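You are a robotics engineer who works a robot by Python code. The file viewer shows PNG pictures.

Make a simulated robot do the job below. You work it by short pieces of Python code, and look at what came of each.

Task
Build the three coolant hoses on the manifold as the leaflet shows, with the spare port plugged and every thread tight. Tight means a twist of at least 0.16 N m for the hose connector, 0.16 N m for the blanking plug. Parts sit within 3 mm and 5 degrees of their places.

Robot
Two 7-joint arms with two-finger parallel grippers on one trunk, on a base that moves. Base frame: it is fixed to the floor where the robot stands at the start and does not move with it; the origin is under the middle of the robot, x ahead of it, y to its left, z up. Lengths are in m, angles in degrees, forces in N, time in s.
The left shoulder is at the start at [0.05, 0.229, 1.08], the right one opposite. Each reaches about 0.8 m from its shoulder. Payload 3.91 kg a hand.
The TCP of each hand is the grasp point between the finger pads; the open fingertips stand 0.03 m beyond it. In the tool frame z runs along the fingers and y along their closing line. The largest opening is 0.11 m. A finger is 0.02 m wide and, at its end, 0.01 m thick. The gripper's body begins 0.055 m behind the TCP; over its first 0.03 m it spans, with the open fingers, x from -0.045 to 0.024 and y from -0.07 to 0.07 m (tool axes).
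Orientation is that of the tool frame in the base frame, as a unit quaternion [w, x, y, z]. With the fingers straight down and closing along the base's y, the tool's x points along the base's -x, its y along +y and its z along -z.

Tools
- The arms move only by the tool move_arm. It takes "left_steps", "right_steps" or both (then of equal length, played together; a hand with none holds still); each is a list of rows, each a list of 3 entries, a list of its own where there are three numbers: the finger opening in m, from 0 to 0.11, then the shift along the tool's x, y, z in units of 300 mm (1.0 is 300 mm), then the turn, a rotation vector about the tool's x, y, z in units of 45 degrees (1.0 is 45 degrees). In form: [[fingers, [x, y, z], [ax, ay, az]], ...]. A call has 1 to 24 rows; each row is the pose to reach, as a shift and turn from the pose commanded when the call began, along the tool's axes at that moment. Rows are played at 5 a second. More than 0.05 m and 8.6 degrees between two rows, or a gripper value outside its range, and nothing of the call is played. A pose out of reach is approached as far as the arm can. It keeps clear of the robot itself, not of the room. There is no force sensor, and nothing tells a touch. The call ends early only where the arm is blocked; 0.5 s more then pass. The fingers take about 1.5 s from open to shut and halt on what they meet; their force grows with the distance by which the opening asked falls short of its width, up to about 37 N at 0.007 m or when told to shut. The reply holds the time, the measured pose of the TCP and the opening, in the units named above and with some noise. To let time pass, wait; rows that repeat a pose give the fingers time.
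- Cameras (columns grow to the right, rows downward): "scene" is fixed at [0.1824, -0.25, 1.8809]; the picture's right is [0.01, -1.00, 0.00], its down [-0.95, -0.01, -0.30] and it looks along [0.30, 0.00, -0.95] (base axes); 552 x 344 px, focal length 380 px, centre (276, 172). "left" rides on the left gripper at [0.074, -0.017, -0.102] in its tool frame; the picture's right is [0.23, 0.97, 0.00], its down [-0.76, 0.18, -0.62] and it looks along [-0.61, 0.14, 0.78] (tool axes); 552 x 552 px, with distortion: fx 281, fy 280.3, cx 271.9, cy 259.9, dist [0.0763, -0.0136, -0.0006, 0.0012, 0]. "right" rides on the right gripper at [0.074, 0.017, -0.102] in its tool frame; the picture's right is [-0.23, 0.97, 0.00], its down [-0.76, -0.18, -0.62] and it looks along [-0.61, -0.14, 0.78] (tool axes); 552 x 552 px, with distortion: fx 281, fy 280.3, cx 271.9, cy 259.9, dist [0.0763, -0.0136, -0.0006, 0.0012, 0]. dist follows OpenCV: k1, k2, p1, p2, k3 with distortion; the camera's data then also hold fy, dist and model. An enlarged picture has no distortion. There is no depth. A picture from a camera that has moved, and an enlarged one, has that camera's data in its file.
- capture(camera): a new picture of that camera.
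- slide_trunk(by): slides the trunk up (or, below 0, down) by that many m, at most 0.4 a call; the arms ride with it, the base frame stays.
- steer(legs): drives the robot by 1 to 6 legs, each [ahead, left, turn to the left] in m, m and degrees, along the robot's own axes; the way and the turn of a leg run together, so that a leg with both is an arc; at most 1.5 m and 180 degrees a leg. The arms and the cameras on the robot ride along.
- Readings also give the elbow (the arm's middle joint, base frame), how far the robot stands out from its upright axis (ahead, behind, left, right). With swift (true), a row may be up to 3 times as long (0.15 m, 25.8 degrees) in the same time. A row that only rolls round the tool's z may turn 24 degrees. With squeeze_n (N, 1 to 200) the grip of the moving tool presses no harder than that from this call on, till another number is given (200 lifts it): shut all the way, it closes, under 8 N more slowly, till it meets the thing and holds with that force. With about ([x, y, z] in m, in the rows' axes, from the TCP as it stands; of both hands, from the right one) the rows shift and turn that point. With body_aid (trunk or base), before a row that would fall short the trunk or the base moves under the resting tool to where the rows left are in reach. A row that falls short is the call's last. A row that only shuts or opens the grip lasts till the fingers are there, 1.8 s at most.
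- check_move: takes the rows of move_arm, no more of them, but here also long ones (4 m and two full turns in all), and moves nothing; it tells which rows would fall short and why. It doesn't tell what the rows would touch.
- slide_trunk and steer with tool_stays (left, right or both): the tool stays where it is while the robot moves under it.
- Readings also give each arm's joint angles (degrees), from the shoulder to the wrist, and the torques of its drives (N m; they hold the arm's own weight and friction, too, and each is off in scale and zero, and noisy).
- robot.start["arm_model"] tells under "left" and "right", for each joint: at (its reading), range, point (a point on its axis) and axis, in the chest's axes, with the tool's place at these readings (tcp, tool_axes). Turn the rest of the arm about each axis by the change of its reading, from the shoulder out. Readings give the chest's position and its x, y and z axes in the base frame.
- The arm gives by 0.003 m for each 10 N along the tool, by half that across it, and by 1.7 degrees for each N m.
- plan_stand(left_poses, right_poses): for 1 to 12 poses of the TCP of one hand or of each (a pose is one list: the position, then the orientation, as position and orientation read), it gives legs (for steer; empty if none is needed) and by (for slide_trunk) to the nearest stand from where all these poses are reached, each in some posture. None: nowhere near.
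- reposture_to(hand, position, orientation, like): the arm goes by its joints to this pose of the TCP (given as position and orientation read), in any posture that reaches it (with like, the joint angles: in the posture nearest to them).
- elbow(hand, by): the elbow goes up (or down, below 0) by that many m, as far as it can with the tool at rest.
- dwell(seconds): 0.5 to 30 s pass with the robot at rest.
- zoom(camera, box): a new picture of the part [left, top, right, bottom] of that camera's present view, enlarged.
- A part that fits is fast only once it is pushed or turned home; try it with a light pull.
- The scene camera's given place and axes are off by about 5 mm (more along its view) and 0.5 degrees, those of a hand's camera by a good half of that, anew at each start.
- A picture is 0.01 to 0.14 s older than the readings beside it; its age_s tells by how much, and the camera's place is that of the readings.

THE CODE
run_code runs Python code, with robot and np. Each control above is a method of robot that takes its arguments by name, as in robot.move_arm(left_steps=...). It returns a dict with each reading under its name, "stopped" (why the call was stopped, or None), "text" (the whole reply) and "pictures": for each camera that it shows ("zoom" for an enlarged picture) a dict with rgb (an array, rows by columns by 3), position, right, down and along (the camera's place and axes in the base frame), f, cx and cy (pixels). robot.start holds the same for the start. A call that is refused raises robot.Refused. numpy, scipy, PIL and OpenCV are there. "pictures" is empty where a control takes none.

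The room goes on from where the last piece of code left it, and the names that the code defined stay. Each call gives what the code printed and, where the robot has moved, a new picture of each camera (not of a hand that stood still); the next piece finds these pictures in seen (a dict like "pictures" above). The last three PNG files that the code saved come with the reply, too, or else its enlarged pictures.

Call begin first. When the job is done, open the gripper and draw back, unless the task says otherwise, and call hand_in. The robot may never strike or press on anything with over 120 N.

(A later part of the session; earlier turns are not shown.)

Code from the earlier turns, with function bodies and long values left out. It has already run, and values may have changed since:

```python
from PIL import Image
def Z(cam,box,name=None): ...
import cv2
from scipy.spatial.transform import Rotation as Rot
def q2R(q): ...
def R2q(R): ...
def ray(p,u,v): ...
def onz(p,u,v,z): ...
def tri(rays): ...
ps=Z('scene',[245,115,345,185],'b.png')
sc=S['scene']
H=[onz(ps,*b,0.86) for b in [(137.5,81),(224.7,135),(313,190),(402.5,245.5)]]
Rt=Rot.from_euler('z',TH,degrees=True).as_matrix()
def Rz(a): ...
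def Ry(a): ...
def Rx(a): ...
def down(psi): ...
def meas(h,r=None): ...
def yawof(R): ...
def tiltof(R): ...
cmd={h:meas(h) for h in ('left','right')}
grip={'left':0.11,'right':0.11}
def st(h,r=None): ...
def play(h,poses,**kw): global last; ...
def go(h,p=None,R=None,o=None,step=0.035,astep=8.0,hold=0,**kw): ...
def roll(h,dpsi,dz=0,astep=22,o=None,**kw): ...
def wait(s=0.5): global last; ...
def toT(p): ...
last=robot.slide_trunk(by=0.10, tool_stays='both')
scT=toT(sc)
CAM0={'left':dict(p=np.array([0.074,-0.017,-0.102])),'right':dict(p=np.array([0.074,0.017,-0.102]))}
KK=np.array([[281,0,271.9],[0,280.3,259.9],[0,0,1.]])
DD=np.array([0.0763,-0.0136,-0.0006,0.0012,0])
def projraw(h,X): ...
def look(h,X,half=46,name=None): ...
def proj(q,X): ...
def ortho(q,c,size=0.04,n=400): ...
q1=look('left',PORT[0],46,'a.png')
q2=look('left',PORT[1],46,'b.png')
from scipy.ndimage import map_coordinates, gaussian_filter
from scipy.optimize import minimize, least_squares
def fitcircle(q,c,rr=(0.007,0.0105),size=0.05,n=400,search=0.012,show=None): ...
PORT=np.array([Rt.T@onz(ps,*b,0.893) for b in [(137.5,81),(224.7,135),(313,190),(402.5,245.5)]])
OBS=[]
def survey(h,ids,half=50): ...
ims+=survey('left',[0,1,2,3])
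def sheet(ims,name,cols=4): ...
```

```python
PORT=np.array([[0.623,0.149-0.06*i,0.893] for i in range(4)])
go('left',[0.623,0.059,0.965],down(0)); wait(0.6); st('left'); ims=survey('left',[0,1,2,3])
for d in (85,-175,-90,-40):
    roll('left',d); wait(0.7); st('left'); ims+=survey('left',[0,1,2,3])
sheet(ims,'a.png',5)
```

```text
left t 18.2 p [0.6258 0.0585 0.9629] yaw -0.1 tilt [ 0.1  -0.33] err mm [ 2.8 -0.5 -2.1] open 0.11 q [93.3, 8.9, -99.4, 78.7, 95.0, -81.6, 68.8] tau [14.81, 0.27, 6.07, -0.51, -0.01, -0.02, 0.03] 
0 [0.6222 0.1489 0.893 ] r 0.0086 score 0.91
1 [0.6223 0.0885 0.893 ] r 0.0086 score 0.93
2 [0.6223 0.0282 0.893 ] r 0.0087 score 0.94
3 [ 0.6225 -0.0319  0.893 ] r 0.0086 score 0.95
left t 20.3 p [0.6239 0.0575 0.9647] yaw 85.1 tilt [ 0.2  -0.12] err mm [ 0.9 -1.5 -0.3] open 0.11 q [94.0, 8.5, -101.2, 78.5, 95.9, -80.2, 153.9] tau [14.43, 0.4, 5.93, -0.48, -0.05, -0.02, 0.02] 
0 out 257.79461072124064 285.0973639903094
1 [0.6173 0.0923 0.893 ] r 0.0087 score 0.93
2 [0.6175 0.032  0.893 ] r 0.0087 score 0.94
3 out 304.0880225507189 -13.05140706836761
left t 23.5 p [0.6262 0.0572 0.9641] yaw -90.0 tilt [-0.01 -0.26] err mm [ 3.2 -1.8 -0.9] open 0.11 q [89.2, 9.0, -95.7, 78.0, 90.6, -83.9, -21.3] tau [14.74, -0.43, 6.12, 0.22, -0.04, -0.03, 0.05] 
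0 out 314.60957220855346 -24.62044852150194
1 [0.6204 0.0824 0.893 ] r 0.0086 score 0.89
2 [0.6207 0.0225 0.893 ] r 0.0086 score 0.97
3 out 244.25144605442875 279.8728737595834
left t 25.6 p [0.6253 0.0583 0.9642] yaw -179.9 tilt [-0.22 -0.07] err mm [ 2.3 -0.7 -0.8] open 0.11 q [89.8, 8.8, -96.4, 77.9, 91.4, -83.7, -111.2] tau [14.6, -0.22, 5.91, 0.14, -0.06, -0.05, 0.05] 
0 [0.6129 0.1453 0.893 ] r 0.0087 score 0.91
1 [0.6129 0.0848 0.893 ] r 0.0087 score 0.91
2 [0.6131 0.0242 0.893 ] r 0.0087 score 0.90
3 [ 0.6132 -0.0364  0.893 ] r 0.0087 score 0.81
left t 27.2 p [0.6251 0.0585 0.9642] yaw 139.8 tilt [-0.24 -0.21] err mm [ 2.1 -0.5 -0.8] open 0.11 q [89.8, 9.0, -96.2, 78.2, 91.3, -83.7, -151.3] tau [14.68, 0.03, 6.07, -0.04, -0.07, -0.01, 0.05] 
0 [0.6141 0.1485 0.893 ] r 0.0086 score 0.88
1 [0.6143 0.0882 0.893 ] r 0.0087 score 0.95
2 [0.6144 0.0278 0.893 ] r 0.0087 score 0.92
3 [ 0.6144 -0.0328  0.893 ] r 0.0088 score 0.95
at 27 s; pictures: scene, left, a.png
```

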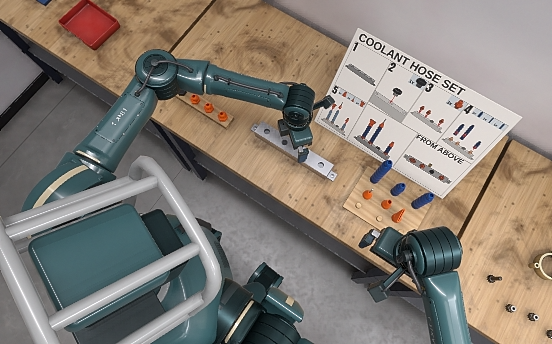

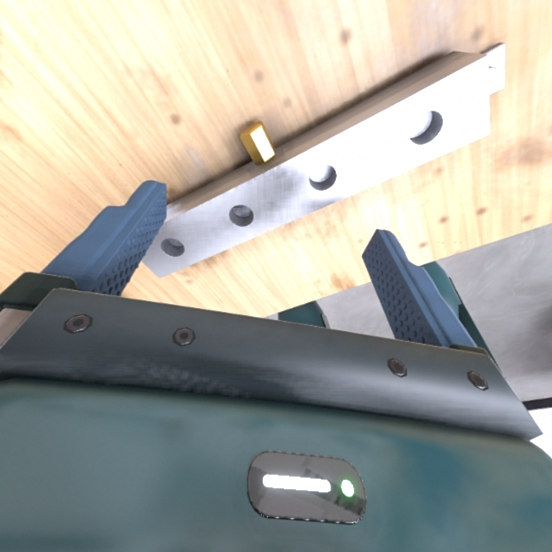

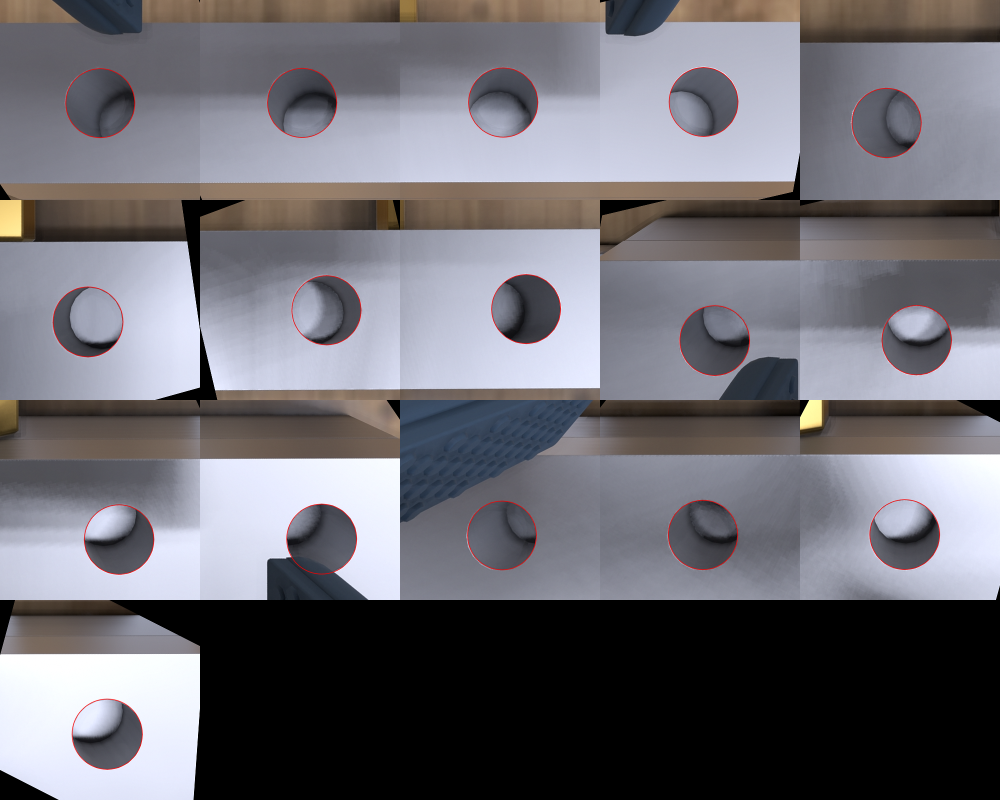

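```python
def camR(q): return np.stack([q['right'],q['down'],q['along']],1)
seenk=set()
for o in OBS:
    q=o['q']; P,R=q['tcp']; k=tuple(P)
    if k in seenk: continue
    seenk.add(k); print(P, (R.T@(q['position']-P)*1000).round(2), np.degrees(Rot.from_matrix(CAM0['left']['R'].T@R.T@camR(q)).as_rotvec()).round(2), q['q'])
def corr(q,c):
    q2=dict(q); Rc=camR(q); R=Rc@CAM0[q['hand']]['R'].T
    q2['position']=q['position']+R@c[:3]; Rn=R@Rot.from_rotvec(c[3:6]).as_matrix()@CAM0[q['hand']]['R']
    q2['right'],q2['down'],q2['along']=Rn.T
    return q2
for o in OBS: o['uv']=proj(o['q'],o['C'])[0]
def ports(x): return np.array([[x[0]+np.sin(x[2])*x[3]*i,x[1]-np.cos(x[2])*x[3]*i,x[4]] for i in range(4)])
def res(x,obs):
    P=ports(x[6:]); out=[]
    for o in obs:
        q=corr(o['q'],x[:6]); out+=list((onz(q,*o['uv'],P[o['i']][2])-P[o['i']])[:2]*1000)
    return np.r_[out,x[:3]/0.003*0.2,x[3:6]/0.005*0.2]
f=least_squares(res,np.r_[np.zeros(6),0.618,0.147,0,0.06,0.893],args=(OBS,),x_scale=0.001)
print(f.x[:3]*1000,np.degrees(f.x[3:6]),f.x[6:]); print(f.fun[:-6].reshape(-1,2).round(2).T)
```

```text
[0.6325 0.1289 0.9499] [  75.03  -16.37 -103.34] [0.05 0.01 0.03] [92.0, 20.1, -100.4, 85.7, 92.8, -80.1, 64.8]
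[0.6514 0.0699 0.9981] [  73.24  -17.1  -102.33] [ 0.05 -0.01 -0.01] [94.9, 8.7, -96.2, 72.7, 96.3, -86.0, 63.1]
[0.6258 0.0585 0.9629] [  75.01  -16.95 -102.93] [0.08 0.09 0.08] [93.3, 8.9, -99.4, 78.7, 95.0, -81.6, 68.8]
[0.6239 0.0575 0.9647] [  71.8   -17.8  -102.21] [ 0.03 -0.03  0.09] [94.0, 8.5, -101.2, 78.5, 95.9, -80.2, 153.9]
[0.6262 0.0572 0.9641] [  74.55  -17.29 -101.73] [ 0.07  0.   -0.1 ] [89.2, 9.0, -95.7, 78.0, 90.6, -83.9, -21.3]
[0.6253 0.0583 0.9642] [  72.77  -16.94 -103.1 ] [ 0.09 -0.05 -0.04] [89.8, 8.8, -96.4, 77.9, 91.4, -83.7, -111.2]
[0.6251 0.0585 0.9642] [  73.39  -17.83 -102.96] [ 0.17  0.08 -0.03] [89.8, 9.0, -96.2, 78.2, 91.3, -83.7, -151.3]
[ 4.219  -0.4757 -0.7151] [0.2885 0.0871 0.3   ] [ 0.6184  0.1472 -0.0014  0.0603  0.8938]
[[ 0.03  0.08  0.15  0.01  0.01  0.04  0.08 -0.44 -0.51 -0.52 -0.49  0.49  0.51  0.46  0.53 -0.78 -0.78 -0.72 -0.68  0.7   0.67  0.61  0.55]
 [ 0.55  0.1  -0.52 -0.28  0.03  0.27  0.34 -0.4  -0.24 -0.08  0.03  0.74  0.83  0.    0.53  0.01 -0.25 -0.41 -0.38 -0.17 -0.16 -0.21 -0.33]]
at 27 s; pictures: none, as the robot has not moved
```

```python
PORT=ports(f.x[6:])
import io,contextlib
def quiet(fn,*a,**k):
    with contextlib.redirect_stdout(io.StringIO()): return fn(*a,**k)
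def survey(h,ids,half=50):
    ims=[]
    for i in ids:
        u,v=projraw(h,PORT[i])[0]
        if not(40<u<512 and 40<v<270): continue
        q=look(h,PORT[i],half); q['cmd']=cmd[h]; C,r,s,im=fitcircle(q,PORT[i])
        if s<0.75: print('weak',i,s); continue
        OBS.append(dict(h=h,i=i,q=q,C=C,r=r,s=s,uv=proj(q,C)[0])); ims.append(cv2.resize(im,(120,120),interpolation=cv2.INTER_AREA))
    return ims
ims=[]
go('left',[0.618,0.057,0.985]); 
for d in (30,30,30,30,30,30,30,30,30,30):
    roll('left',d); wait(0.6); ims+=survey('left',[0,1,2,3])
st('left')
roll('left',-yawof(cmd['left'][1]))
for p,R in [([0.60,0.057,0.98],Ry(-20)@down(0)),([0.65,0.057,0.975],Ry(20)@down(0)),([0.62,0.09,0.99],Rx(-20)@down(0)),([0.62,0.03,0.99],Rx(20)@down(0)),([0.62,0.057,0.95],down(0))]:
    go('left',p,R); wait(0.6); st('left'); ims+=survey('left',[0,1,2,3])
sheet(ims,'a.png',9); print(len(OBS))
```

```text
weak 0 0.7009021043777466
weak 3 0.7006964683532715
weak 0 0.6591073274612427
left t 42.1 p [0.6213 0.0563 0.9845] yaw 79.8 tilt [ 0.19 -0.13] err mm [ 3.3 -0.7 -0.5] open 0.11 q [85.0, 9.1, -88.0, 79.3, 84.9, -90.2, 149.5] tau [14.56, -0.62, 6.08, 0.79, -0.04, -0.02, 0.02] 
left t 45.0 p [0.6007 0.0566 0.9798] yaw -0.2 tilt [19.52 -0.36] err mm [ 0.7 -0.4 -0.2] open 0.11 q [87.7, 13.4, -95.0, 99.3, 66.8, -83.4, 87.8] tau [13.05, -0.89, 6.43, 0.16, -0.33, -0.01, 0.05] 
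left t 47.0 p [0.651  0.0564 0.9746] yaw -0.2 tilt [-19.4   -0.07] err mm [ 1.  -0.6 -0.4] open 0.11 q [83.1, -3.8, -86.6, 43.4, 97.0, -101.0, 47.7] tau [16.12, -0.41, 4.23, 1.04, 0.21, -0.23, 0.07] 
left t 48.9 p [0.6215 0.0894 0.9896] yaw -0.0 tilt [  0.11 -19.84] err mm [ 1.5 -0.6 -0.4] open 0.11 q [80.2, 25.4, -82.3, 91.0, 90.0, -75.3, 63.5] tau [14.42, -0.69, 6.41, 0.84, 0.14, 0.25, 0.05] 
left t 51.6 p [0.623  0.0271 0.9898] yaw 0.1 tilt [ 0.1  19.45] err mm [ 3.  -2.9 -0.2] open 0.11 q [89.0, -8.9, -96.6, 59.9, 84.9, -102.3, 68.2] tau [14.37, -0.14, 4.83, -0.07, -0.13, -0.35, 0.04] 
left t 53.2 p [0.6225 0.0535 0.9505] yaw 0.0 tilt [ 0.07 -0.22] err mm [ 2.5 -3.5  0.5] open 0.11 q [81.9, 8.4, -91.1, 77.4, 82.8, -85.9, 69.0] tau [14.9, -1.38, 5.92, 0.79, -0.04, -0.04, 0.05] 
74
at 53 s; pictures: scene, left, a.png
```

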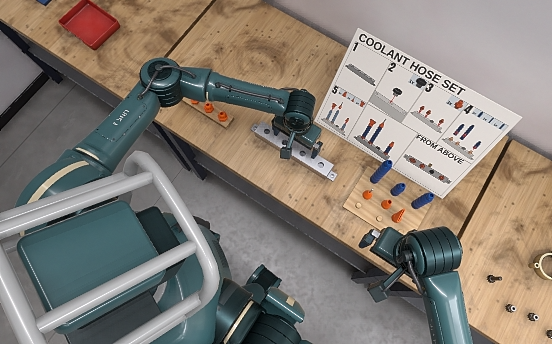

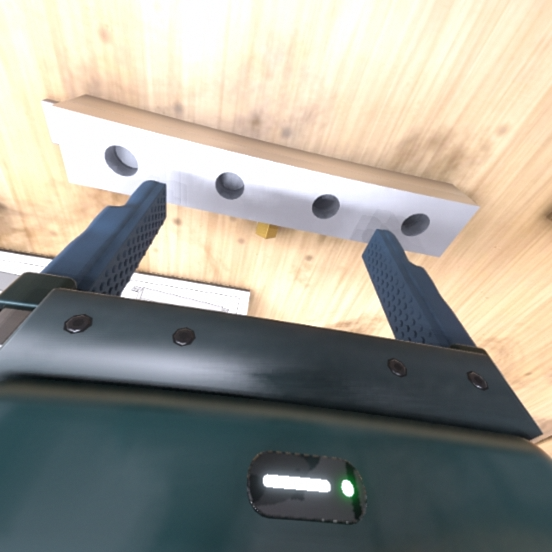

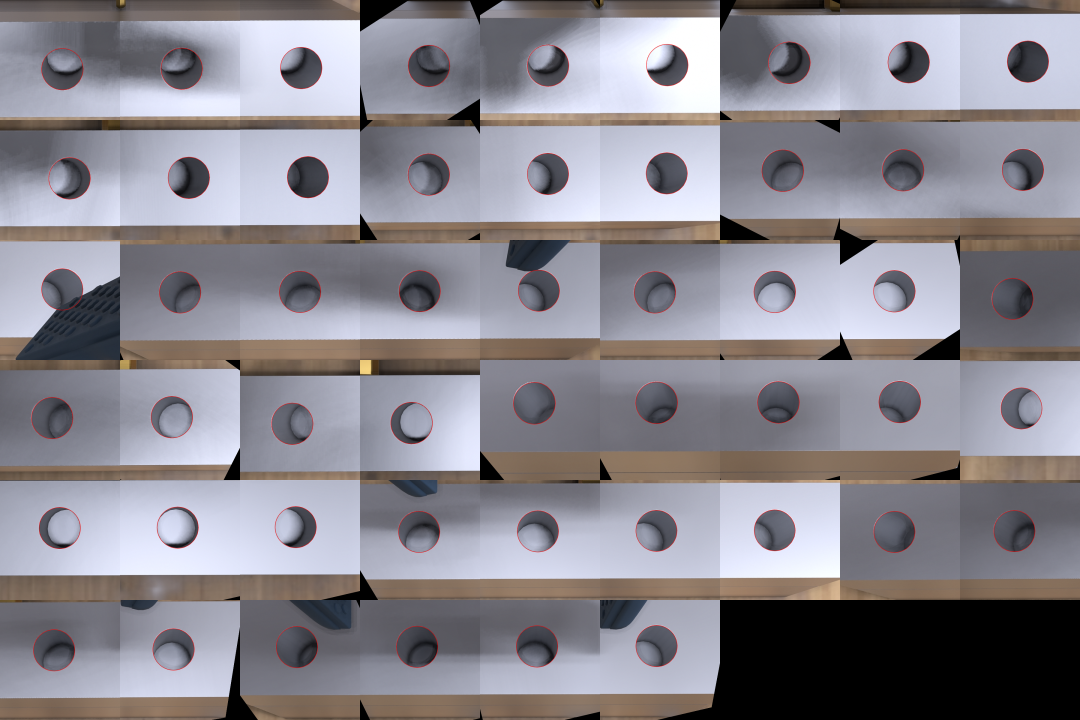

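```python
def nomcam(h):
    s=1 if h=='left' else -1
    r_=np.array([0.2277*s,0.9737,0]); a=np.array([-0.607,0.141*s,0.782]); a/=np.linalg.norm(a); r_-=a*(a@r_); r_/=np.linalg.norm(r_)
    return dict(p=np.array([0.074,-0.017*s,-0.102]),R=np.stack([r_,np.cross(a,r_),a],1))
CAM0={h:nomcam(h) for h in ('left','right')}
def toolpose(q,mode):
    c=CAM0[q['hand']]; Rc=camR(q)@c['R'].T; U,_,V=np.linalg.svd(Rc); Rc=U@V; Pc=q['position']-Rc@c['p']
    if mode=='cam': return Pc,Rc
    P,R=q['tcp']
    if mode=='tcp': return P,R
    if mode=='cmd': return q['cmd']
    if mode=='avg': return (P+Pc)/2, Rc
    if mode=='tcpR': return P,Rc
def corr(q,c,mode='avg'):
    q2=dict(q); P,R=toolpose(q,mode); c0=CAM0[q['hand']]
    q2['position']=P+R@(c0['p']+c[:3]); Rn=R@Rot.from_rotvec(c[3:6]).as_matrix()@c0['R']
    q2['right'],q2['down'],q2['along']=Rn.T
    return q2
def res(x,obs,mode):
    P=ports(x[6:]); out=[]
    for o in obs:
        q=corr(o['q'],x[:6],mode); out+=list((onz(q,*o['uv'],P[o['i']][2])-P[o['i']])[:2]*1000)
    return np.r_[out,x[:3]/0.003*0.5,x[3:6]/0.005*0.5]
for mode in ('cam','tcp','tcpR','avg','cmd'):
    ob=[o for o in OBS if mode!='cmd' or 'cmd' in o['q']]
    f=least_squares(res,np.r_[np.zeros(6),0.618,0.147,0,0.06,0.893],args=(ob,mode),x_scale=0.001)
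    print(mode,f.x[:3]*1000,np.degrees(f.x[3:6]),f.x[6:],'rms',f.fun[:-6].std())
    if mode in('cam','avg'): print(f.fun[:-6].reshape(-1,2).round(1).T)
```

```text
cam [ 6.4967 -1.7762 -1.4956] [ 0.0609 -0.6476 -0.254 ] [0.6179 0.1471 0.0071 0.0604 0.8952] rms 0.6224720462545356
[[ 0.1  0.2  0.2  0.1  0.1  0.1  0.2 -0.7 -0.8 -0.8 -0.8 -0.   0.1  0.4  0.5 -0.9 -1.  -1.  -1.   0.   0.2  0.4  0.5  0.2  0.3  0.4  1.   0.8  0.8  0.2  0.1
  -0.  -0.3 -0.3 -0.3 -0.8 -0.6 -0.5 -0.4 -0.2 -0.1 -0.  -1.1 -1.  -0.9 -0.8 -0.2 -0.3 -0.3 -0.7 -0.7 -0.6 -0.9 -0.8  1.4  1.4  1.4  1.4  1.6  1.5  1.5  1.4
  -0.6 -0.4 -0.2 -0.  -0.4 -0.5 -0.6 -0.8  1.1  1.   0.9  0.9]
 [ 0.7  0.2 -0.2 -0.1  0.2  0.6  0.9  0.2  0.1  0.3  0.5  1.1  0.9  0.4  0.5 -0.1 -0.3 -0.5 -0.7  0.3 -0.1 -0.2 -0.2  0.2  0.3  0.4 -0.5 -0.2 -0.1  0.6  0.5
   0.1  0.7  0.5  0.  -0.  -0.1 -0.4  0.5  0.4  0.3 -0.  -0.5 -0.6 -0.6 -0.5 -0.4 -0.5 -0.5  0.1 -0.4 -0.6 -0.5 -0.7 -0.  -0.4 -0.7 -0.9 -1.  -0.8 -0.5 -0.2
  -0.1  0.2  0.5  0.8  0.1  0.2  0.4  0.7  0.3  0.  -0.1 -0.2]]
tcp [ 4.2416 -1.4562  1.9653] [ 0.0033 -0.3165  0.1364] [ 0.6187  0.1461 -0.0002  0.0598  0.8928] rms 0.5971152486723628
tcpR [ 4.1209 -1.4412  2.1324] [ 0.0036 -0.2751  0.2082] [ 0.6188  0.1461 -0.0014  0.0598  0.8925] rms 0.5646164027580054
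avg [ 5.3265 -1.5958  0.3232] [ 0.0357 -0.4669 -0.0238] [0.6183 0.1466 0.0029 0.0601 0.8939] rms 0.36712722861257135
[[ 0.5  0.5  0.6 -0.   0.   0.1  0.1  0.  -0.1 -0.1 -0.1 -0.4 -0.2  0.3  0.5 -0.5 -0.6 -0.6 -0.6 -0.1  0.1  0.2  0.3  0.4  0.4  0.5  0.7  0.5  0.5  0.1  0.
  -0.  -0.2 -0.2 -0.2 -0.4 -0.3 -0.2 -0.4 -0.3 -0.2 -0.1 -0.8 -0.8 -0.7 -0.6  0.1 -0.  -0.  -0.4 -0.3 -0.2 -0.2 -0.2  0.1  0.1  0.1 -0.   0.4  0.4  0.3  0.3
  -0.5 -0.4 -0.2 -0.1  0.2  0.2  0.1  0.1  0.8  0.7  0.7  0.6]
 [ 0.5  0.3  0.1  0.2  0.4  0.7  0.9 -0.2 -0.1  0.1  0.4  0.5  0.2 -0.3 -0.2 -0.  -0.1 -0.2 -0.3 -0.  -0.1 -0.2 -0.2  0.6  0.6  0.7 -0.3  0.   0.2  0.5  0.4
   0.2 -0.3 -0.3 -0.6 -0.6 -0.6 -0.7  0.6  0.4  0.3  0.2  0.  -0.1 -0.2 -0.1 -0.3 -0.4 -0.4 -0.3 -0.6 -0.6 -0.3 -0.4  0.4  0.2  0.1  0.3 -0.5 -0.4 -0.2  0.
  -0.2 -0.1 -0.1  0.1  0.2  0.1  0.2  0.3  0.1 -0.2 -0.3 -0.3]]
cmd [ 1.6296 -1.986   2.296 ] [ 0.0258  0.0526 -0.4026] [0.6156 0.1458 0.0087 0.0587 0.8954] rms 0.6458391940916168
at 53 s; pictures: none, as the robot has not moved
```

```python
f=least_squares(res,np.r_[np.zeros(6),0.618,0.147,0,0.06,0.893],args=(OBS,'avg'),x_scale=0.001)
CAL={'left':f.x[:6].copy(),'right':np.zeros(6)}; PORT=ports(f.x[6:]); print(PORT)
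def intool(q):
    """same picture with the camera given in the tool frame"""
    h=q['hand']; c=CAL[h]; q2=dict(q); q2['position']=CAM0[h]['p']+c[:3]; Rn=Rot.from_rotvec(c[3:6]).as_matrix()@CAM0[h]['R']
    q2['right'],q2['down'],q2['along']=Rn.T; return q2
def W(q): return corr(q,CAL[q['hand']],'avg')
def lookT(h,Xt,half=46):
    P,R=meas(h); return look(h,P+R@np.array(Xt),half)
def mark(q,pts,name=None,lines=None,col=(255,0,0),im=None):
    im=q['rgb'].copy() if im is None else im
    for u,v in (proj(q,np.array(pts)) if len(pts) else []): cv2.drawMarker(im,(int(round(u)),int(round(v))),col,cv2.MARKER_CROSS,9,1)
    for L in lines or []: cv2.polylines(im,[(proj(q,np.array(L))*16).astype(np.int32)],False,col,1,cv2.LINE_AA,4)
    if name: Image.fromarray(im).save(name)
    return im
go('left',[0.60,0.20,0.98],down(0)); go('left',o=0.03,hold=2); wait(0.5); st('left')
qf=lookT('left',[0,0,0.015],80); w=last['left_opening']/2
mark(intool(qf),[[0,0,0],[0,0,0.03]],'a.png',[[[0.01,s*w,-0.02],[0.01,s*w,0.03],[-0.01,s*w,0.03],[-0.01,s*w,-0.02]] for s in (1,-1)])
go('left',o=0.0,hold=2); wait(0.5); st('left')
qf0=lookT('left',[0,0,0.015],50); w=0
mark(intool(qf0),[[0,0,0],[0,0,0.03]],'b.png',[[[0.01,s*w,-0.02],[0.01,s*w,0.03],[-0.01,s*w,0.03],[-0.01,s*w,-0.02]] for s in (1,)])
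```

```text
[[ 0.6183  0.1466  0.8939]
 [ 0.6185  0.0865  0.8939]
 [ 0.6187  0.0264  0.8939]
 [ 0.6189 -0.0337  0.8939]]
left t 57.0 p [0.6014 0.1973 0.9771] yaw 0.0 tilt [ 0.07 -0.22] err mm [ 1.4 -2.7 -2.9] open 0.0299 q [84.8, 34.4, -90.4, 99.2, 85.4, -87.2, 64.6] tau [13.36, -0.02, 6.14, 0.57, -0.01, -0.02, 0.06] 
left t 58.7 p [0.6014 0.1973 0.9771] yaw 0.0 tilt [ 0.07 -0.22] err mm [ 1.4 -2.7 -2.9] open 0.0001 q [84.8, 34.5, -90.4, 99.2, 85.4, -87.2, 64.6] tau [13.29, -0.11, 6.14, 0.67, -0.03, -0.06, 0.03]
at 59 s; pictures: scene, left, a.png, b.png
```

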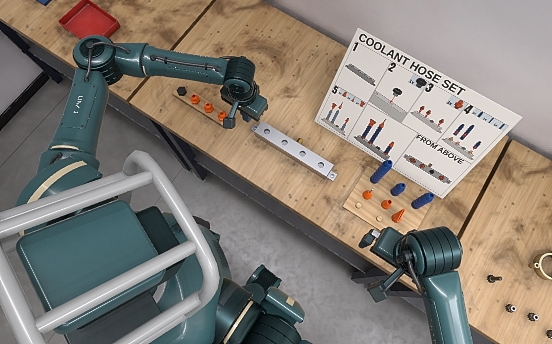

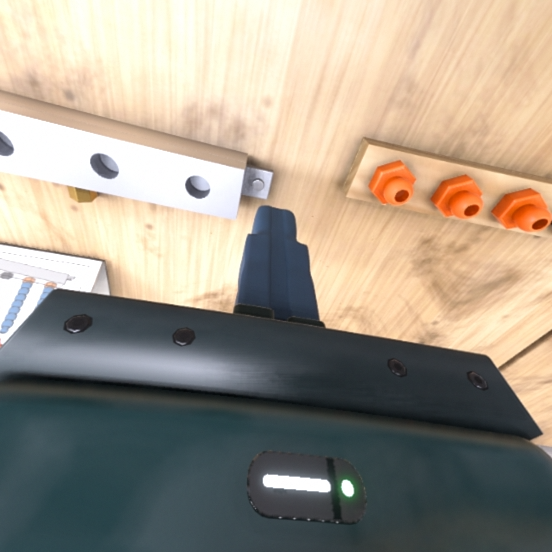

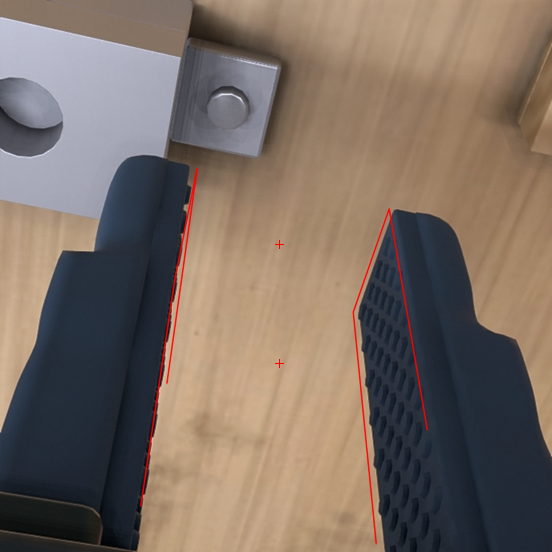

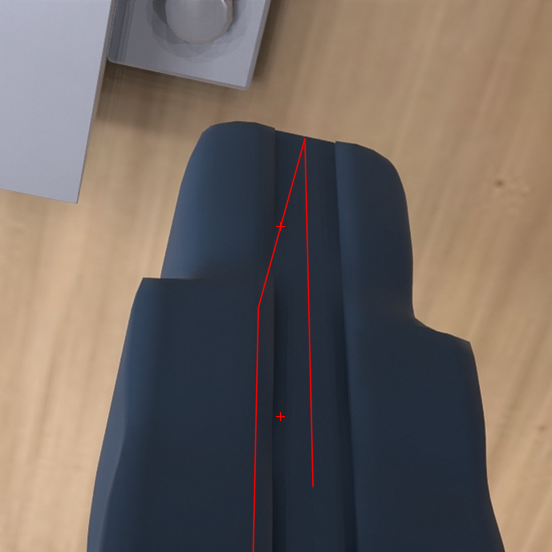

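```python
for n,uv in [('plug',(182,91)),('c1',(195.5,99)),('c2',(209,107.5)),('c3',(223,116))]: print(n,onz(scT,*uv,0.89))
go('left',[0.585,0.41,0.975],down(0),o=0.08); wait(0.6); st('left')
qa=W(look('left',[0.59,0.41,0.89],70,'a.png'))
go('left',[0.52,0.41,0.95],Ry(-25)@down(0)); wait(0.6); st('left')
qb=W(look('left',[0.59,0.41,0.89],70,'b.png'))
qb2=W(look('left',[0.59,0.31,0.89],70,'c.png'))
```

```text
plug [0.6002 0.4295 0.89  ]
c1 [0.6015 0.3808 0.89  ]
c2 [0.6015 0.3318 0.89  ]
c3 [0.6022 0.2824 0.89  ]
left t 61.2 p [0.5845 0.4091 0.9748] yaw -0.1 tilt [-0.14  0.08] err mm [-0.5 -0.9 -0.2] open 0.0804 q [81.5, 65.2, -87.3, 102.6, 85.4, -86.1, 37.1] tau [10.74, 0.42, 6.17, 0.65, -0.05, -0.05, 0.05] 
left t 63.0 p [0.5204 0.4082 0.95  ] yaw 0.0 tilt [24.31 -0.14] err mm [ 0.4 -1.8  0. ] open 0.0804 q [71.5, 86.1, -90.4, 131.7, 55.5, -60.7, 54.4] tau [6.17, 2.09, 5.28, 1.27, -0.26, 0.2, 0.03]
at 63 s; pictures: scene, left, a.png, b.png, c.png
```

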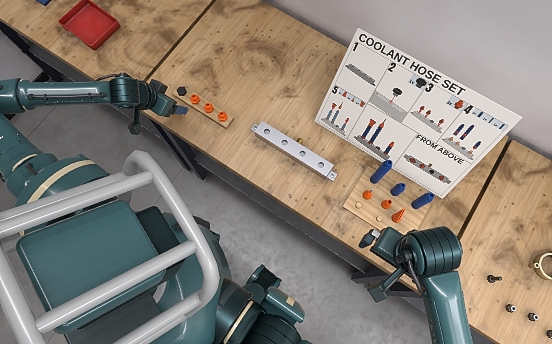

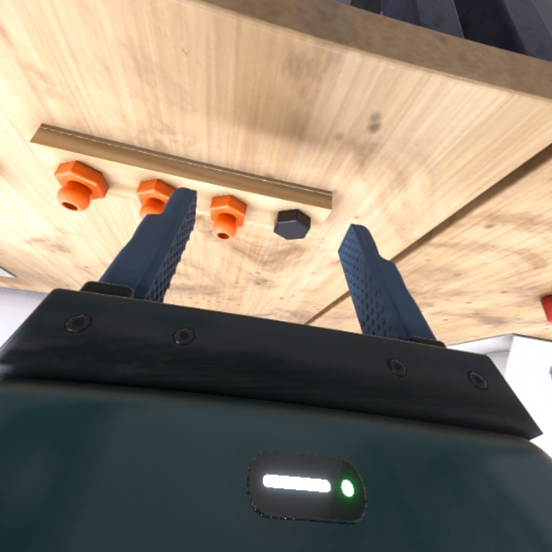

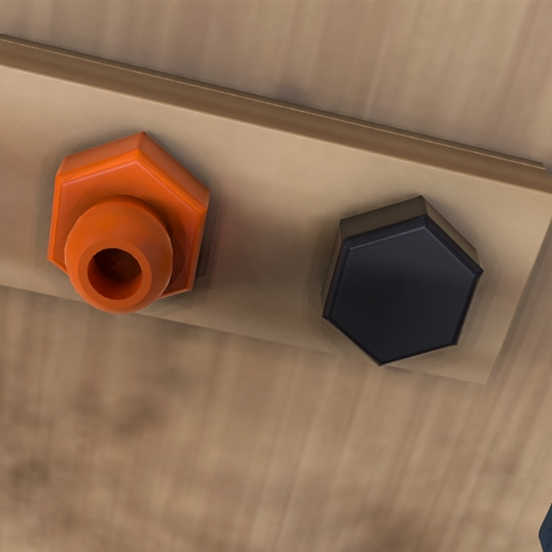

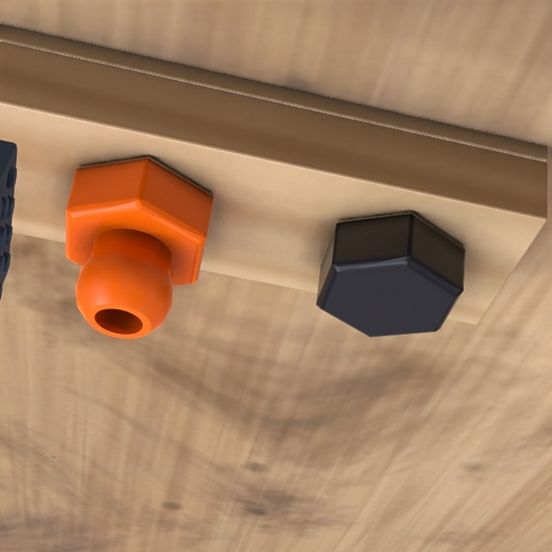

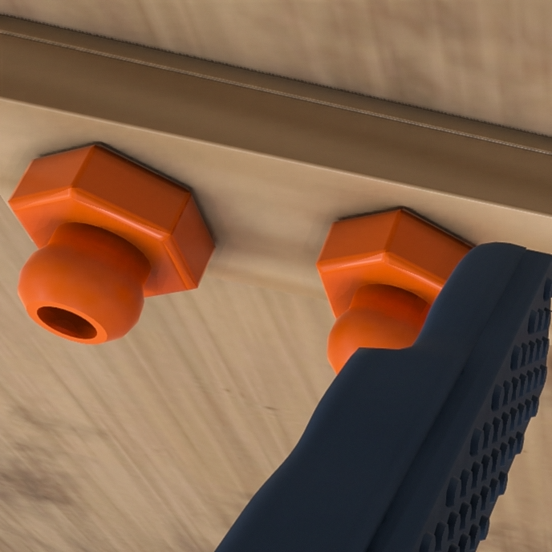

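```python
pairs={'pl far':((382,365),(371,336)),'pl2':((458,345),(437,331)),'pl3':((484,271),(464,290)),'pl4':((426,214),(408,259)),'pl5':((340,238),(335,268)),'pl6':((322,317),(317,305)),'plb4':((421,195),(413,211)),'plb5':((341,220),(338,222)),
'c top':((115,273),(119,320)),'c hb':((143,131),(149,157)),'c ht':((137,150),(140,202)),'c far':((192,291),(196,283)),'rack corner':((486,384),(478,323))}
for n,(a,b) in pairs.items():
    X,e=tri([ray(qa,*a),ray(qb,*b)]); print(n,X,np.round(e[0]*1000,2))
Image.fromarray(np.hstack([ortho(qa,[0.59,0.43,0.889],0.05),ortho(qa,[0.59,0.38,0.889],0.05)])).save('a.png')
```

```text
pl far [0.599  0.4311 0.8915] 0.37
pl2 [0.5917 0.4432 0.8919] 0.61
pl3 [0.5775 0.4437 0.8906] 0.28
pl4 [0.5696 0.4303 0.8919] 0.23
pl5 [0.5769 0.4178 0.8919] 0.34
pl6 [0.5925 0.4181 0.8908] 0.2
plb4 [0.5705 0.4309 0.8803] 0.27
plb5 [0.578  0.4181 0.8807] 0.24
c top [0.585  0.3812 0.9069] 0.24
c hb [0.5706 0.3811 0.8807] 0.11
c ht [0.5704 0.3811 0.8909] 0.05
c far [0.5927 0.394  0.8911] 0.4
rack corner [0.6042 0.4554 0.8799] 0.17
at 63 s; pictures: a.png
```

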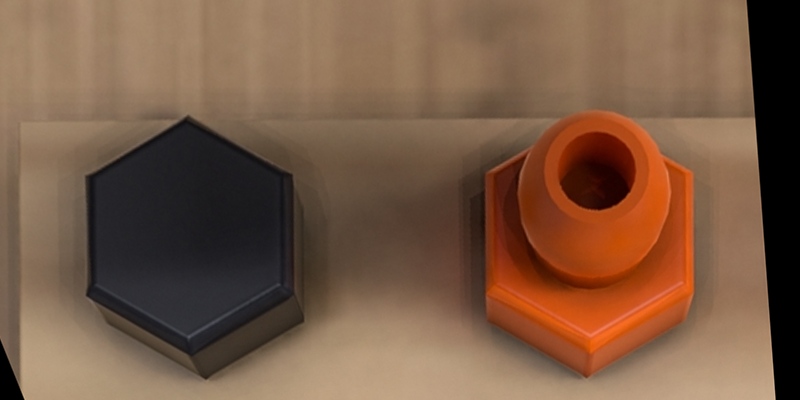

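```python
def hexpts(c,z,af=0.026,ang=0):
    r=af/np.sqrt(3); a=np.radians(ang+60*np.arange(7)); return np.stack([c[0]+r*np.cos(a),c[1]+r*np.sin(a),np.full(7,z)],1)
def circ(c,z,r,n=48):
    a=np.linspace(0,2*np.pi,n+1); return np.stack([c[0]+r*np.cos(a),c[1]+r*np.sin(a),np.full(n+1,z)],1)
PLUG=np.array([0.5847,0.4307,0.892])
go('left',[0.56,0.42,0.97],down(0),o=0.04)
go('left',[PLUG[0],PLUG[1]+0.001,0.945]); go('left',[PLUG[0],PLUG[1]+0.001,0.928],step=0.01); wait(0.6); st('left')
q=look('left',PLUG,46); qw=W(q); print(toolpose(q,'avg')[0],toolpose(q,'cam')[0])
mark(qw,[PLUG],'a.png',[hexpts(PLUG,0.891),hexpts(PLUG,0.8803)])
Image.fromarray(ortho(qw,[PLUG[0],PLUG[1],0.891],0.05,500)).save('b.png')
```

```text
left t 66.8 p [0.5861 0.4281 0.9262] yaw 0.0 tilt [ 0.28 -0.15] err mm [ 1.4 -3.6 -1.8] open 0.0403 q [78.9, 66.1, -92.5, 99.2, 83.6, -78.0, 33.5] tau [10.39, 2.02, 6.1, 0.73, -0.03, -0.04, 0.05] 
[0.5857 0.4291 0.9271] [0.5853 0.4302 0.9281]
at 67 s; pictures: scene, left, a.png, b.png
```

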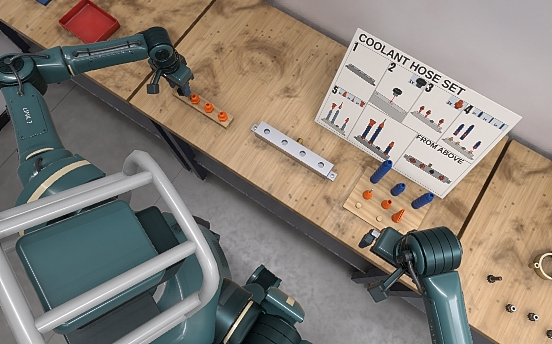

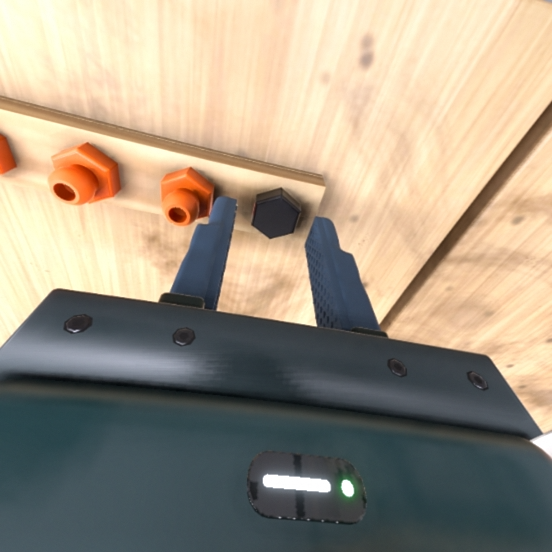

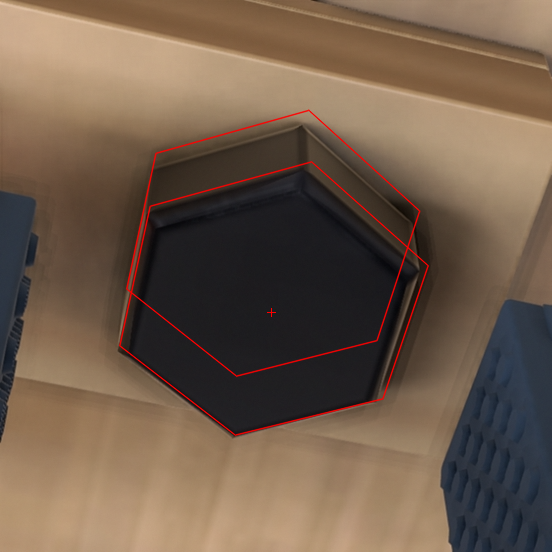

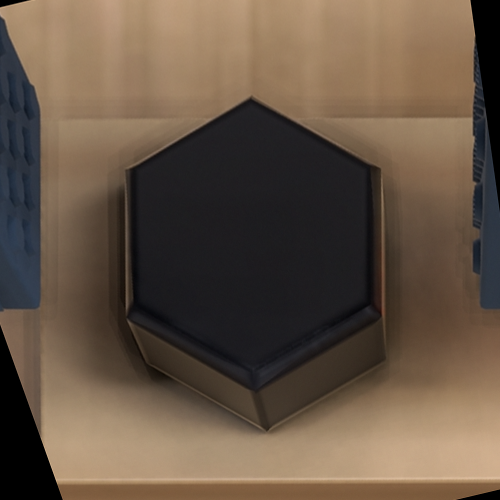

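```python
def rel(h,d,step=0.01,**kw): return go(h,cmd[h][0]+np.array(d,float),step=step,**kw)
rel('left',[-0.0005,0.0011,-0.0148],step=0.005); wait(0.6); st('left')
q=look('left',PLUG,50); qw=W(q); print(toolpose(q,'avg')[0],toolpose(q,'cam')[0])
o1=ortho(qw,[PLUG[0],PLUG[1],0.891],0.05,500)
Image.fromarray(o1).save('a.png'); mark(qw,[],'b.png')
```

```text
left t 68.3 p [0.5853 0.4315 0.9135] yaw 0.0 tilt [ 0.28 -0.15] err mm [ 1.1 -1.3  0.3] open 0.0403 q [77.2, 65.7, -93.0, 98.2, 82.7, -76.1, 33.1] tau [10.61, 2.12, 5.94, 0.77, -0.03, -0.06, 0.02] 
[0.5849 0.4316 0.9127] [0.5846 0.4316 0.912 ]
at 68 s; pictures: scene, left, a.png, b.png
```

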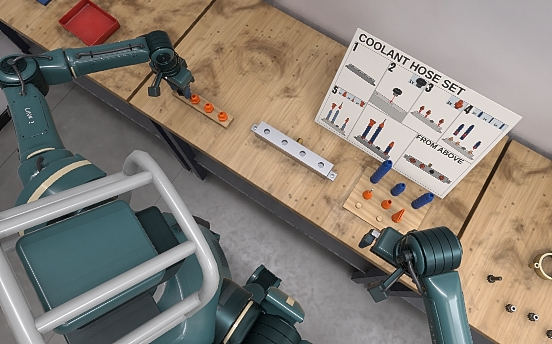

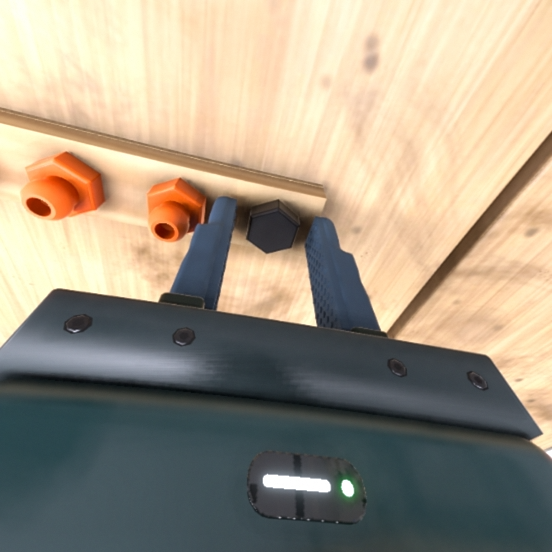

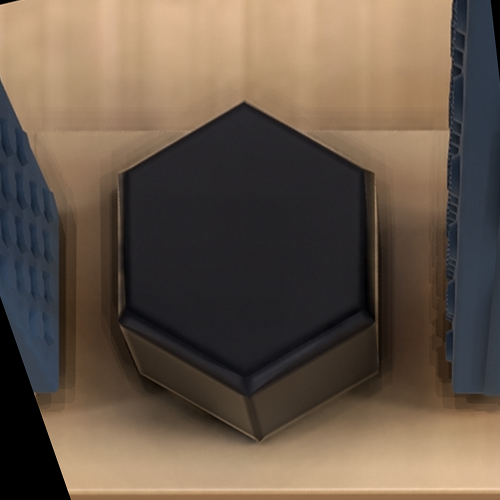

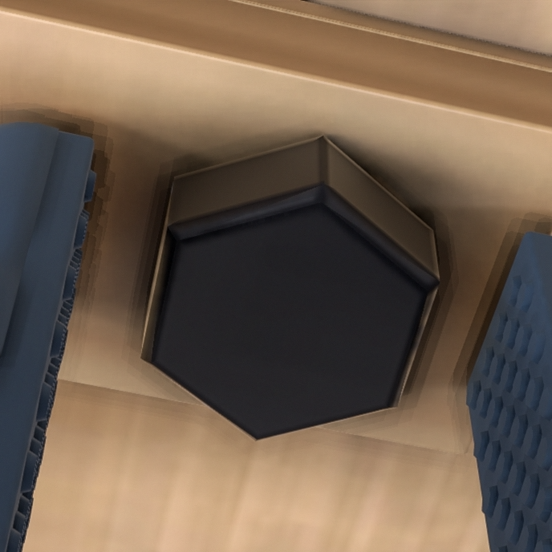

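```python
rel('left',[0,-0.0004,0]); go('left',o=0.0,hold=1,squeeze_n=28); wait(0.6); st('left')
rel('left',[0,0,0.02],step=0.004); rel('left',[0,0,0.03]); wait(0.5); st('left')
q=lookT('left',[0,0,0.028],50); qt=intool(q)
mark(qt,[[0,0,0.0207]],'a.png',[hexpts([0,0],0.0217,0.0255),hexpts([0,0],0.0324,0.0255),circ([0,0],0.044,0.008)])
print(last['text'])
```

```text
left t 70.6 p [0.586  0.4305 0.912 ] yaw 0.0 tilt [ 0.28 -0.15] err mm [ 1.8 -1.9 -1.2] open 0.0285 q [77.2, 65.6, -93.0, 98.1, 82.7, -76.1, 33.2] tau [10.34, 1.66, 6.12, 0.82, -0.02, -0.05, 0.04] 
left t 73.4 p [0.5865 0.4312 0.9625] yaw 0.0 tilt [ 0.28 -0.15] err mm [ 2.3 -1.2 -0.7] open 0.0285 q [81.5, 67.3, -89.5, 100.7, 85.5, -83.1, 33.4] tau [10.09, 1.07, 6.24, 0.62, -0.05, -0.03, 0.04] 
t: 73.4
left_position: [0.7267, 0.0422, 0.9625]
left_orientation: [0.002, 0.284, 0.959, -0.002]
left_opening: 0.0285
left_joint angles: [81.5, 67.3, -89.5, 100.7, 85.5, -83.1, 33.4]
left_joint torques: [10.09, 1.07, 6.24, 0.62, -0.05, -0.03, 0.04]
left_elbow: [0.5897, 0.308, 1.1879]
right_position: [0.2284, -0.4707, 1.151]
right_orientation: [0.001, 0.285, 0.958, 0.002]
right_opening: 0.1101
right_joint angles: [155.5, 81.3, -130.7, 126.8, -68.2, 104.1, -134.6]
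right_joint torques: [5.98, -7.19, 6.49, -1.65, 0.2, 0.05, 0.06]
right_elbow: [-0.0575, -0.5138, 1.2578]
trunk travel left (down, up): [-0.427, 0.076]
robot x, y, heading: [0.1573, -0.0186, -32.6]
stands out: [0.493, 0.295, 0.569, 0.599]
chest position: [0.1573, -0.0181, 1.2082]
chest axes: [[0.8417, -0.5399, 0.0], [0.5399, 0.8417, 0.0], [0.0, 0.0, 1.0]]
at 73 s; pictures: scene, left, a.png
```

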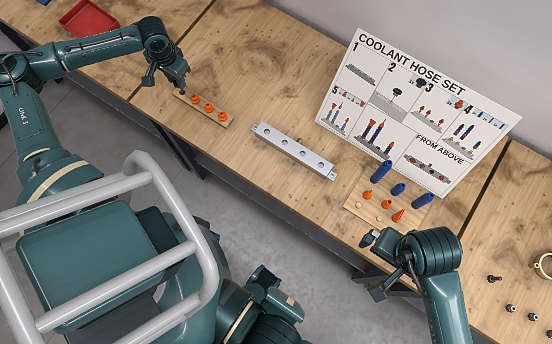

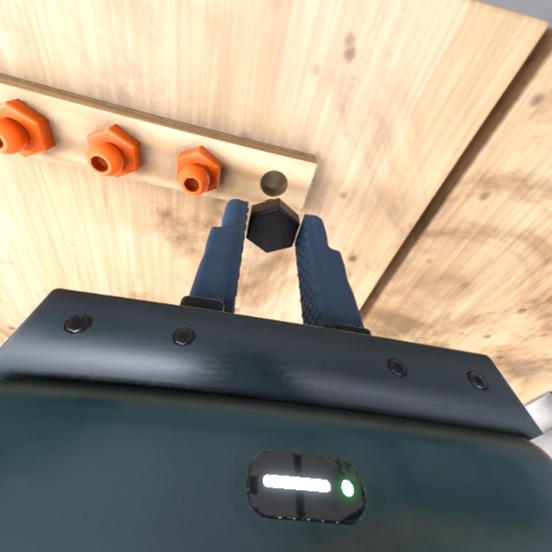

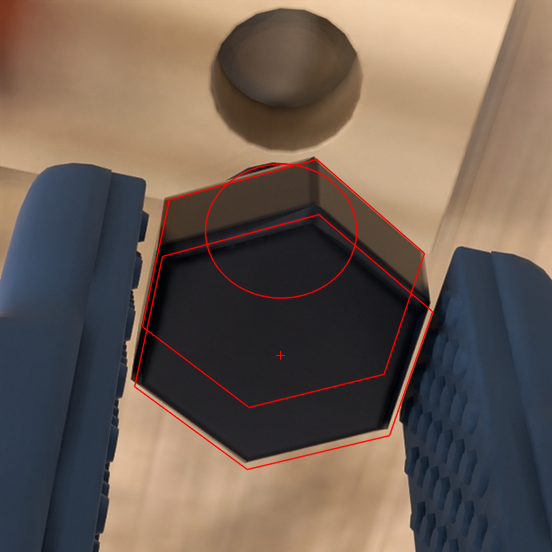

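```python
def chk(h,poses):
    p0,R0=cmd[h]
    rows=[[float(grip[h]),[float(x) for x in R0.T@(np.array(p)-p0)/0.3],[float(x) for x in Rot.from_matrix(R0.T@R).as_rotvec()/np.radians(45)]] for p,R in poses]
    print(robot.check_move(**{h+'_steps':rows})['text'])
Robs=Rz(62)@Ry(-70)@down(0)
chk('right',[([0.50,-0.22,1.08],Rz(62)@Ry(-35)@down(0)),([0.52,-0.15,1.05],Robs),([0.52,-0.15,0.98],Robs)])
```

```text
right hand would fall short: row 1, 2, 3 (row 1: joint 7 at its end (1 is at the shoulder); short by 0.043 m and 30.0 degrees; another posture of the arm reaches the last pose; with body_aid the robot looks for a place from which the rows are in reach)
at 73 s; pictures: scene
```

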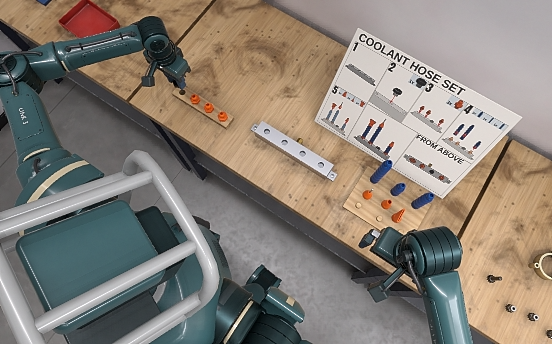

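```python
AM=robot.start['arm_model']
def chest(r=None):
    r=r or last
    return Rt.T@np.array(r['chest position']), Rt.T@np.array(r['chest axes']).T
def fk(h,qd,full=False,ch=None):
    m=AM[h]; R=np.eye(3); t=np.zeros(3); pts=[];axs=[]
    for i in range(7):
        a=np.array(m['axis'][i]); a=a/np.linalg.norm(a); p=np.array(m['point'][i])
        pts.append(R@p+t); axs.append(R@a)
        Ri=Rot.from_rotvec(a*np.radians(qd[i]-m['at'][i])).as_matrix(); t=R@(p-Ri@p)+t; R=R@Ri
    cp,cR=ch or chest()
    P=cp+cR@(R@np.array(m['tcp'])+t); Rr=cR@R@np.array(m['tool_axes']).T
    if full: return P,Rr,np.array([cp+cR@p for p in pts]),np.array([cR@a for a in axs])
    return P,Rr
print(chest())
for h in ('left','right'):
    P,R=fk(h,last[h+'_joint angles']); print(P,meas(h)[0],yawof(R),tiltof(R))
```

```text
(array([0.1418, 0.0705, 1.2082]), array([[ 1.    , -0.0056,  0.    ],
       [ 0.0056,  1.    ,  0.    ],
       [ 0.    ,  0.    ,  1.    ]]))
[0.586  0.431  0.9619] [0.5865 0.4312 0.9625] 0.07799040507068583 [ 0.1964 -0.2463]
[ 0.4491 -0.2693  1.1504] [ 0.4479 -0.2704  1.151 ] -0.13732448926887558 [-0.0017  0.2778]
at 73 s; pictures: none, as the robot has not moved
```

```python
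def ik(h,P,R,q0,ch=None,wc=0.003):
    rg=np.array(AM[h]['range']); mid=rg.mean(1); half=(rg[:,1]-rg[:,0])/2
    def rs(q,w):
        p,Rr=fk(h,q,ch=ch); return np.r_[(p-P),0.3*Rot.from_matrix(R.T@Rr).as_rotvec(),w*((q-mid)/half)**3]
    q=np.clip(q0,rg[:,0]+0.1,rg[:,1]-0.1)
    s=least_squares(rs,q,bounds=(rg[:,0],rg[:,1]),args=(wc,),max_nfev=80)
    return s.x,np.linalg.norm(s.fun[:6])
for q0 in ([150,70,-120,120,-60,100,-130],[150,70,-120,120,112,-100,45],[60,30,-60,110,90,-60,0],[30,20,-20,110,0,0,0]):
    for P,R in [([0.52,-0.15,0.98],Robs),([0.60,-0.22,1.0],down(0)),([0.62,0.05,1.0],down(0))]:
        q_,e=ik('right',np.array(P),R,np.array(q0,float)); print(q_.round(0),round(e,4),fk('right',q_,True)[2][3])
    print()
```

```text
[ 109.   83. -147.  122. -164.  -21. -134.] 0.0062 [ 0.2458 -0.4643  1.2082]
[  93.   59.  -97.  103.  -90.   85. -136.] 0.0 [ 0.3707 -0.4129  1.2149]
[  96.   15. -102.   85.  -83.   81. -111.] 0.0 [ 0.4962 -0.22    1.2365]

[-17.  42.  11. 122. 100. -58. -57.] 0.0001 [ 0.1481 -0.3698  0.9853]
[ 91.  59. -94. 103.  90. -86.  44.] 0.0 [ 0.3704 -0.4132  1.2091]
[ 93.  16. -98.  85.  94. -83.  69.] 0.0 [ 0.4966 -0.2221  1.2239]

[-16.  38.  12. 122.  97. -62. -57.] 0.0 [ 0.1484 -0.354   0.9712]
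[ 91.  59. -94. 103.  90. -86.  44.] 0.0 [ 0.3704 -0.4132  1.2091]
[ 93.  16. -98.  85.  94. -83.  69.] 0.0 [ 0.4966 -0.2221  1.2239]

[ 18.  86. -51. 122. -13.  21.  73.] 0.0 [ 0.218  -0.4663  1.1778]
[ 91.  59. -94. 103.  90. -86.  44.] 0.0 [ 0.3704 -0.4132  1.2091]
[ 93.  16. -98.  85.  94. -83.  69.] 0.0 [ 0.4966 -0.2221  1.2239]
at 73 s; pictures: none, as the robot has not moved
```

```python
def repost(h,P,R,like):
    global last
    last=robot.reposture_to(hand=h,position=[float(x) for x in Rt@np.array(P)],orientation=R2q(Rt@R),like=[float(x) for x in like])
    if last['stopped']: cmd[h]=meas(h)
    else: cmd[h]=(np.array(P,float),R)
    st(h)
P=np.array([0.47,-0.28,1.15]); q_,e=ik('right',P,down(0),np.array([91,59,-94,103,90,-86,44.])); print(q_,e)
try:
    repost('right',P,down(0),q_)
except robot.Refused as ex: print('refused',ex)
```

```text
[ 114.2373   81.5181  -88.6377  122.1688  107.1829 -109.2547   43.9472] 3.875606787622602e-05
right t 78.8 p [ 0.4692 -0.2792  1.15  ] yaw 0.0 tilt [ 0.07 -0.22] err mm [-0.8  0.8  0. ] open 0.1101 q [122.0, 80.6, -95.6, 121.3, 108.5, -109.3, 43.9] tau [6.38, -4.16, 6.33, -1.56, 0.24, -0.04, 0.09]
at 79 s; pictures: scene, right
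```

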